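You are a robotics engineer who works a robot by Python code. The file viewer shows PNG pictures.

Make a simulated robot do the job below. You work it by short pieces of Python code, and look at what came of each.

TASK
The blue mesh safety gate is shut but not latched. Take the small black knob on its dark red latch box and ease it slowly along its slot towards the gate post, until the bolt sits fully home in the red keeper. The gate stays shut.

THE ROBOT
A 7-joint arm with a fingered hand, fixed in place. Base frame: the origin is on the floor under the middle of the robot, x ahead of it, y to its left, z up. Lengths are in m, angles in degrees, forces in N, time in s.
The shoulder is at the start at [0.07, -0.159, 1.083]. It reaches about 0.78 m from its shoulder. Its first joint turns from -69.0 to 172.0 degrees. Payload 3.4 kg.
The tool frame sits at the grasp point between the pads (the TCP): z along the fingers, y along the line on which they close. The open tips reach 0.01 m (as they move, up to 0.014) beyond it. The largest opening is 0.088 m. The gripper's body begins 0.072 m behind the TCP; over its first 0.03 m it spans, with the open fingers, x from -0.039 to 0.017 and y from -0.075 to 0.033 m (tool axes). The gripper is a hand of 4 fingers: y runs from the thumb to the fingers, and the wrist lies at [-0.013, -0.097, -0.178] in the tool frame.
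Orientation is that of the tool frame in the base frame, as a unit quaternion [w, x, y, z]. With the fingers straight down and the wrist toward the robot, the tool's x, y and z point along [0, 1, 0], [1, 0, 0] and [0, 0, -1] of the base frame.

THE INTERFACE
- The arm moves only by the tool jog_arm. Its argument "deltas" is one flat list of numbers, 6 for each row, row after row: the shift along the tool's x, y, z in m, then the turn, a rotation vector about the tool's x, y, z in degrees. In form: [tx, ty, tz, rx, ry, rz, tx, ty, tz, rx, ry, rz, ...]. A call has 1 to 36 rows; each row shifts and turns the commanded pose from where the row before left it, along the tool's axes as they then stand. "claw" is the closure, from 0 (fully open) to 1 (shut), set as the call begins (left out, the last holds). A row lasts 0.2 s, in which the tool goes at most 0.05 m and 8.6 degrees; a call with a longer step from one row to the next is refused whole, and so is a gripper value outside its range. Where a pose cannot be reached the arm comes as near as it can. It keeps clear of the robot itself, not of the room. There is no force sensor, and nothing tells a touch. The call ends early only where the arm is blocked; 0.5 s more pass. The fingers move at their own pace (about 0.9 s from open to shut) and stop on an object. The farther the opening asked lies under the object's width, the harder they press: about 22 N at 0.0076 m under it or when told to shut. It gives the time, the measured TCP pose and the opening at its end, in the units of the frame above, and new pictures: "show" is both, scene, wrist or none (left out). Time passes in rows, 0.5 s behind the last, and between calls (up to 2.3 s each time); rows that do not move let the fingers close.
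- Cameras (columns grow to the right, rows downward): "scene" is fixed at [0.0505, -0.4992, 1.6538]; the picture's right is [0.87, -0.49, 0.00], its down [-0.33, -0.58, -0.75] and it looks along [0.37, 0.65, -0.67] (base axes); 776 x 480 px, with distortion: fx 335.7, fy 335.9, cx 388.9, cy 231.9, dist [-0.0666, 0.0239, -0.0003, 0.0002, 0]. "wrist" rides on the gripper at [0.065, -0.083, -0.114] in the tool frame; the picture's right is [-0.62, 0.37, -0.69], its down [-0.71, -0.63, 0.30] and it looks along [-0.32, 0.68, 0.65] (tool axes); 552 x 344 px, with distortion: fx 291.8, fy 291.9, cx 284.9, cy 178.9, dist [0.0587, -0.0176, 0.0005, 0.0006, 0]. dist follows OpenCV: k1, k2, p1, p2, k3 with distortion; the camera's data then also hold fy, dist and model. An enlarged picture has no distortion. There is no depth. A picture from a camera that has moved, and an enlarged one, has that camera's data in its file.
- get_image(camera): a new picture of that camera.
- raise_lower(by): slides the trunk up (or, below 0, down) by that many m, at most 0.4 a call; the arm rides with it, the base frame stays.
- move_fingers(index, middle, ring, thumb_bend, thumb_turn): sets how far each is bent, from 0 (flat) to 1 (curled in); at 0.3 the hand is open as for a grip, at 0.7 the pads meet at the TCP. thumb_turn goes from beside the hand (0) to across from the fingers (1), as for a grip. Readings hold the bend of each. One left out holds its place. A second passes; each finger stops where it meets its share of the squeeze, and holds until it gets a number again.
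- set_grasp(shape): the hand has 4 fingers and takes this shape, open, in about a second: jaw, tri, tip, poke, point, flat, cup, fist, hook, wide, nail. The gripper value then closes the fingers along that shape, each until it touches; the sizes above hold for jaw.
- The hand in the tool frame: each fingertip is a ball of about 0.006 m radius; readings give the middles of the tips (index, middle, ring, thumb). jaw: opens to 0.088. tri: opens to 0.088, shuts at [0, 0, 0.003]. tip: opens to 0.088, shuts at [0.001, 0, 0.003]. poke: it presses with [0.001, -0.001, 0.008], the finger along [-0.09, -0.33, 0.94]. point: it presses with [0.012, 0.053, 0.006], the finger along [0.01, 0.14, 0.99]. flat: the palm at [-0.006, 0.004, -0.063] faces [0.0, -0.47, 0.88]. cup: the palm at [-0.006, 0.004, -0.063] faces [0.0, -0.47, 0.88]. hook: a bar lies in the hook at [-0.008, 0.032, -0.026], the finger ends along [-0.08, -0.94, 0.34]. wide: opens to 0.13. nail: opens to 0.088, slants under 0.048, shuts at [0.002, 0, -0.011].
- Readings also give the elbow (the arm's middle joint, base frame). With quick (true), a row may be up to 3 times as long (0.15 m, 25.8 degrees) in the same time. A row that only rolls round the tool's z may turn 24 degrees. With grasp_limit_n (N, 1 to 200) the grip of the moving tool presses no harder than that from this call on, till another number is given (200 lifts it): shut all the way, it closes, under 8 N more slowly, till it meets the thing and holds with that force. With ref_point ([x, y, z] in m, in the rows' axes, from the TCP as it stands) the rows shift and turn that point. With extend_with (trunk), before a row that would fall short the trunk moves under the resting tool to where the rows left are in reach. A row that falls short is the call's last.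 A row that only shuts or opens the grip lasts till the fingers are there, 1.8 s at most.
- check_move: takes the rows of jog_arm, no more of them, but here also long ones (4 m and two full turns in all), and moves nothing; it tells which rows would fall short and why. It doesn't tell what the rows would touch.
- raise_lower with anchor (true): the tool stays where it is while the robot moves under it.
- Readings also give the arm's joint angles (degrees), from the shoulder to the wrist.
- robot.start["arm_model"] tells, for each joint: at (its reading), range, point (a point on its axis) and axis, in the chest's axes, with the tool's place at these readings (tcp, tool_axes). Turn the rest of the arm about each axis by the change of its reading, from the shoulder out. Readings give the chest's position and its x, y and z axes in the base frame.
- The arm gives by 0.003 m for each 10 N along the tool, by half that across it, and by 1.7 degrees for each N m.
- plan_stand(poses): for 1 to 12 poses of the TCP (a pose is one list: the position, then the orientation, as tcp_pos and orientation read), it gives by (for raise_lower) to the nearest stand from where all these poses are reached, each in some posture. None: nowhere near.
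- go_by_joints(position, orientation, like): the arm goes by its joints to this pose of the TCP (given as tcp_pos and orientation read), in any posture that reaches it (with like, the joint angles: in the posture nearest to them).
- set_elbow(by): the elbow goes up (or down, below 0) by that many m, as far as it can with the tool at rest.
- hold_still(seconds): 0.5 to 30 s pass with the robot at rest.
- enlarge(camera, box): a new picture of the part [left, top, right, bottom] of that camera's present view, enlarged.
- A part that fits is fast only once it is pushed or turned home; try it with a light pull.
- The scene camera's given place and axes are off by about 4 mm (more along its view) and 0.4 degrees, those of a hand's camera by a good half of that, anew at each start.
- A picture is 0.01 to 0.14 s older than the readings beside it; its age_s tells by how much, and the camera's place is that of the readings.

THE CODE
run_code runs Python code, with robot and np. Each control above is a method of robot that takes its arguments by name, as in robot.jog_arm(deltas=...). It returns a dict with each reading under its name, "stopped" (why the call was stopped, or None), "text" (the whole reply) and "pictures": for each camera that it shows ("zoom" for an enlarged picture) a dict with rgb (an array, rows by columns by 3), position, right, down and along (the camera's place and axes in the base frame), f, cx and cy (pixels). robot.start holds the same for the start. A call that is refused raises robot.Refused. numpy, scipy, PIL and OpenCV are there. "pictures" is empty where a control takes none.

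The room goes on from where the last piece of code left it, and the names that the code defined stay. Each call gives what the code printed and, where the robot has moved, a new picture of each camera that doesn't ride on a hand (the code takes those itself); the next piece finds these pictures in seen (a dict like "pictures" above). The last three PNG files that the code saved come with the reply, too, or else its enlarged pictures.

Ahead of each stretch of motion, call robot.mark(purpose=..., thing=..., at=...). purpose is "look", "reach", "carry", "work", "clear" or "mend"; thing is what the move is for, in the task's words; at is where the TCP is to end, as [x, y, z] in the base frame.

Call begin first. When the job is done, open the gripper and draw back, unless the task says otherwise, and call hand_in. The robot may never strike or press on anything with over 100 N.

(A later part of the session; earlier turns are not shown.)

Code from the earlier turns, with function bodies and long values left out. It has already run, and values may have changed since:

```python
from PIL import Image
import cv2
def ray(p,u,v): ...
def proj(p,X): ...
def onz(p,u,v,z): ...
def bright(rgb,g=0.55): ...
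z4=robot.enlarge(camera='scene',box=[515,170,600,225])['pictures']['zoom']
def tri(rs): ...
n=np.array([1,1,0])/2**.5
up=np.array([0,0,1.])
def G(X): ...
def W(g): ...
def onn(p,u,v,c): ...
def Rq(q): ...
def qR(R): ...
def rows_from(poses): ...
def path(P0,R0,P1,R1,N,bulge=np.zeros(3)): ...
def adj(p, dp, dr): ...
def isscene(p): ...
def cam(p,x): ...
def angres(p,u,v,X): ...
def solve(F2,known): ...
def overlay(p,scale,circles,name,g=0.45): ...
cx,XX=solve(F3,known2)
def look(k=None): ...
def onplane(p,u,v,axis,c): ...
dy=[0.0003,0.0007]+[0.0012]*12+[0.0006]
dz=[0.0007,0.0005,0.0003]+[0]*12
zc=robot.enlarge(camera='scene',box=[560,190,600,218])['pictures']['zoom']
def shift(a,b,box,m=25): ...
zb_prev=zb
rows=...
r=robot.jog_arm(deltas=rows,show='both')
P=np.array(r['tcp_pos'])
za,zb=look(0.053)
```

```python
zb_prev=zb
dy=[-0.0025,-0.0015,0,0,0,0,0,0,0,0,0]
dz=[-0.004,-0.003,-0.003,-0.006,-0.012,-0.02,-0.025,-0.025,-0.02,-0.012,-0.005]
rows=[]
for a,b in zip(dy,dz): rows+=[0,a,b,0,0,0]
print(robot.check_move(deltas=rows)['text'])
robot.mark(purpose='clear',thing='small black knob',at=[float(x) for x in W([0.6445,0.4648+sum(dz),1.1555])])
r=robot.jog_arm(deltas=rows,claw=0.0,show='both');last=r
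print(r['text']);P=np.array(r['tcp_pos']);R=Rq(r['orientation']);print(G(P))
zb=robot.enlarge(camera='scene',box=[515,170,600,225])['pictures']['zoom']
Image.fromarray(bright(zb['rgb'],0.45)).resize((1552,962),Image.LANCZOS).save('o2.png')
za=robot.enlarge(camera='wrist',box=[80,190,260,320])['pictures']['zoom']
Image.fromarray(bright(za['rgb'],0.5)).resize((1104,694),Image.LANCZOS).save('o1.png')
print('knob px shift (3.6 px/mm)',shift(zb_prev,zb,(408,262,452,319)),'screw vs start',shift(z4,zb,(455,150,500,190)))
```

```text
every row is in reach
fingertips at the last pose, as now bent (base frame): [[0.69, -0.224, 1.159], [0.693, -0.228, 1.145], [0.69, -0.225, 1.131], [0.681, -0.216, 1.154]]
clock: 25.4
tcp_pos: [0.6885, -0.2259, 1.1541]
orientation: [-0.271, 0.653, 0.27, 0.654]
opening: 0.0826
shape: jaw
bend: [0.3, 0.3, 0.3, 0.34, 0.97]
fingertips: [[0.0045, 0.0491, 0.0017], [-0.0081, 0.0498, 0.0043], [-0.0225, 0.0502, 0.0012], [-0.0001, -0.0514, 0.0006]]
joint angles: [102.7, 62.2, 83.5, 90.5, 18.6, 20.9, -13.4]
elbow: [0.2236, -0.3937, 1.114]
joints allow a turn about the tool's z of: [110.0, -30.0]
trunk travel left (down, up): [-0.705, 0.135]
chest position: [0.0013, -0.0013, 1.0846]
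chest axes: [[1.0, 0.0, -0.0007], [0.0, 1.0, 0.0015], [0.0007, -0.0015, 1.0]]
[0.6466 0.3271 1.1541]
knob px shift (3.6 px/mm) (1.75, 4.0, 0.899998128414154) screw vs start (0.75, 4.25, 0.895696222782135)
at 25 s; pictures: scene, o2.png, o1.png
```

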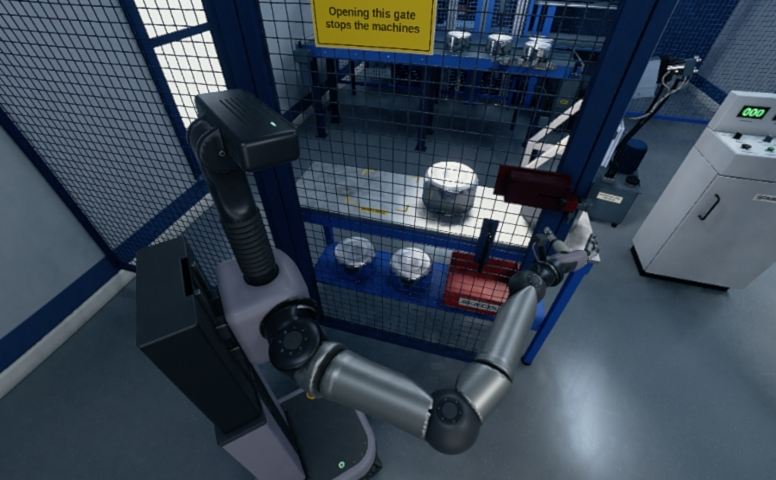

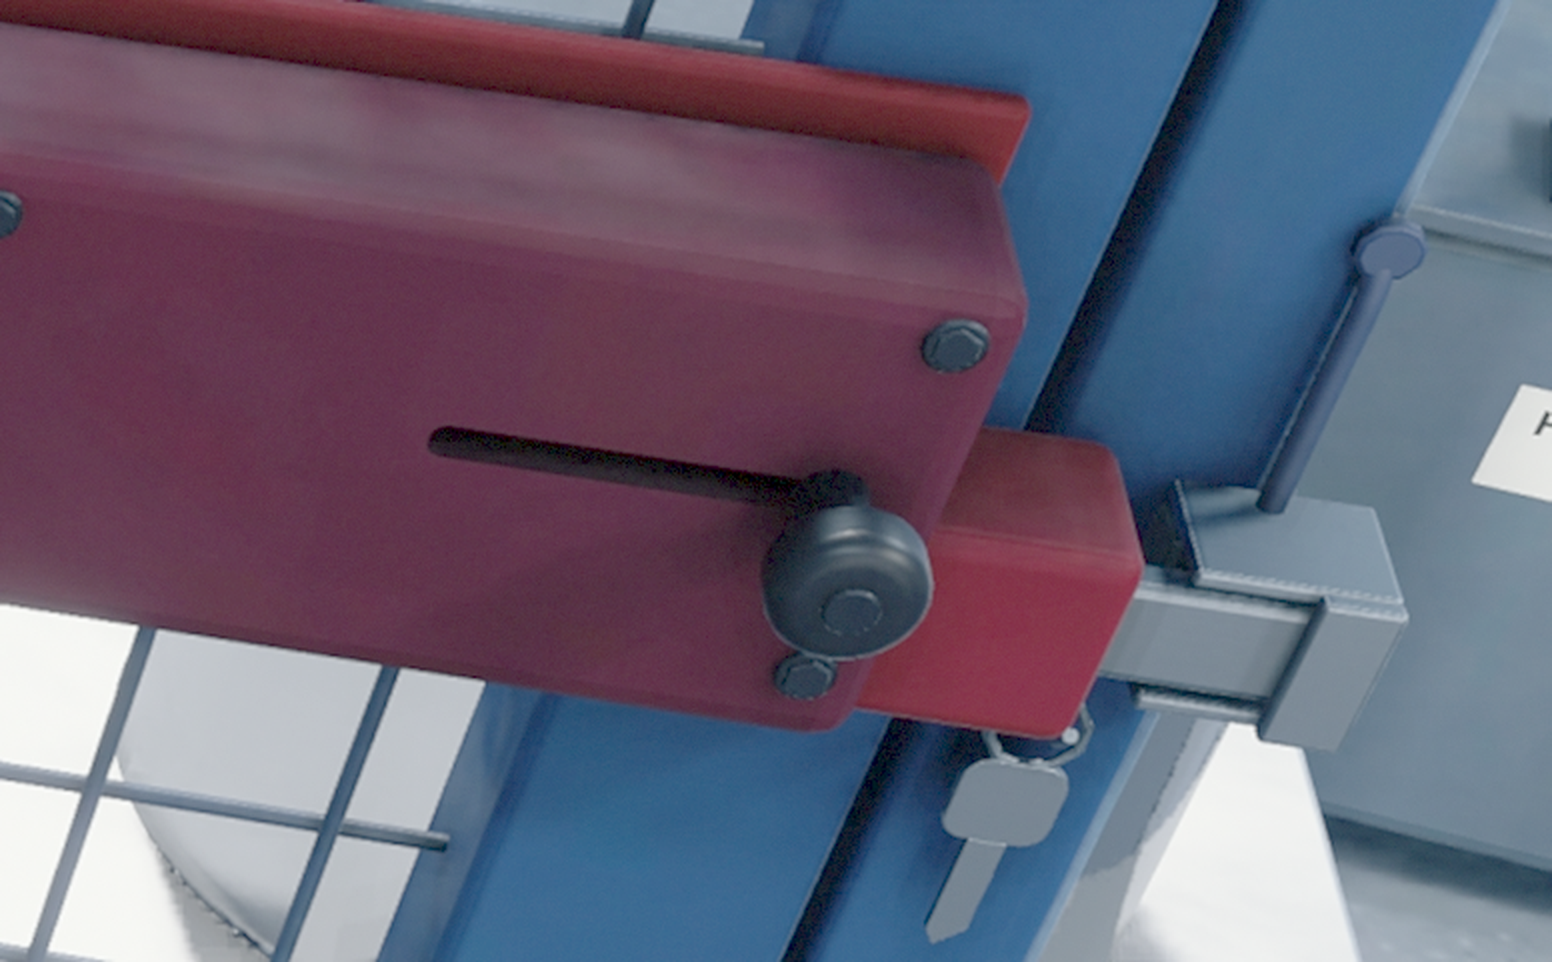

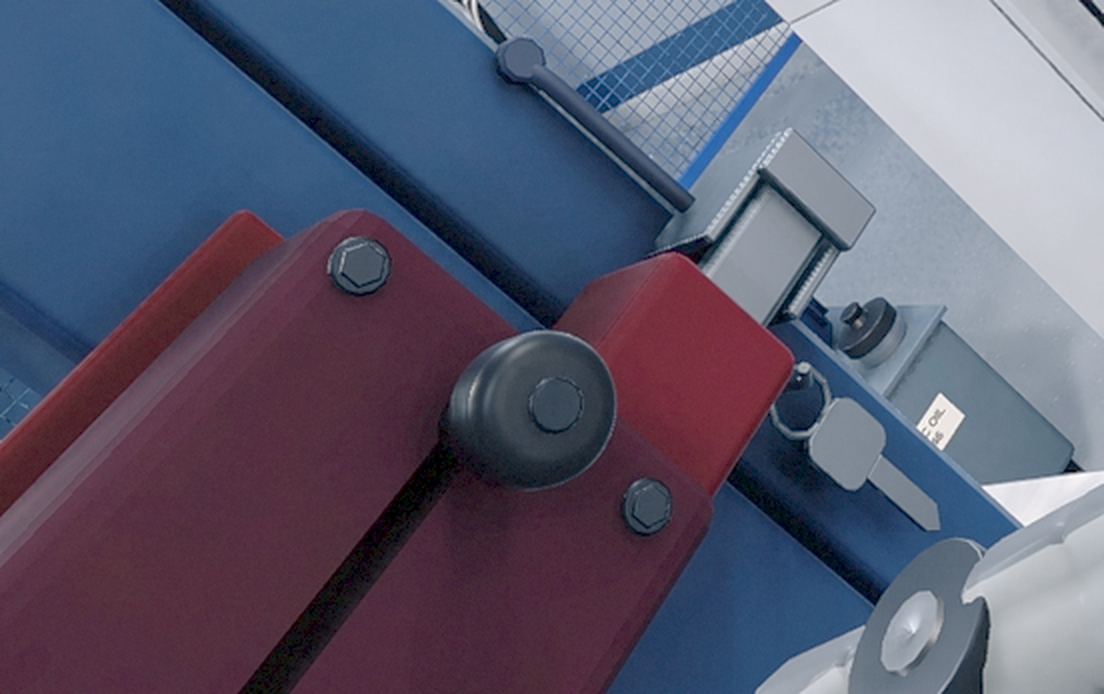

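```python
for k,uv in [('screwTR',(955/2,346/2)),('cap',(852/2,611/2))]:
    X=onplane(zb,*uv,up,XX[k][2]);print(k,G(X)-G(XX[k]))
```

```text
screwTR [-0.     -0.0026  0.    ]
cap [ 0.0525 -0.0022  0.    ]
at 25 s; pictures: none, as the robot has not moved
```

Request:
hand_in()

```text
Handed in.
```

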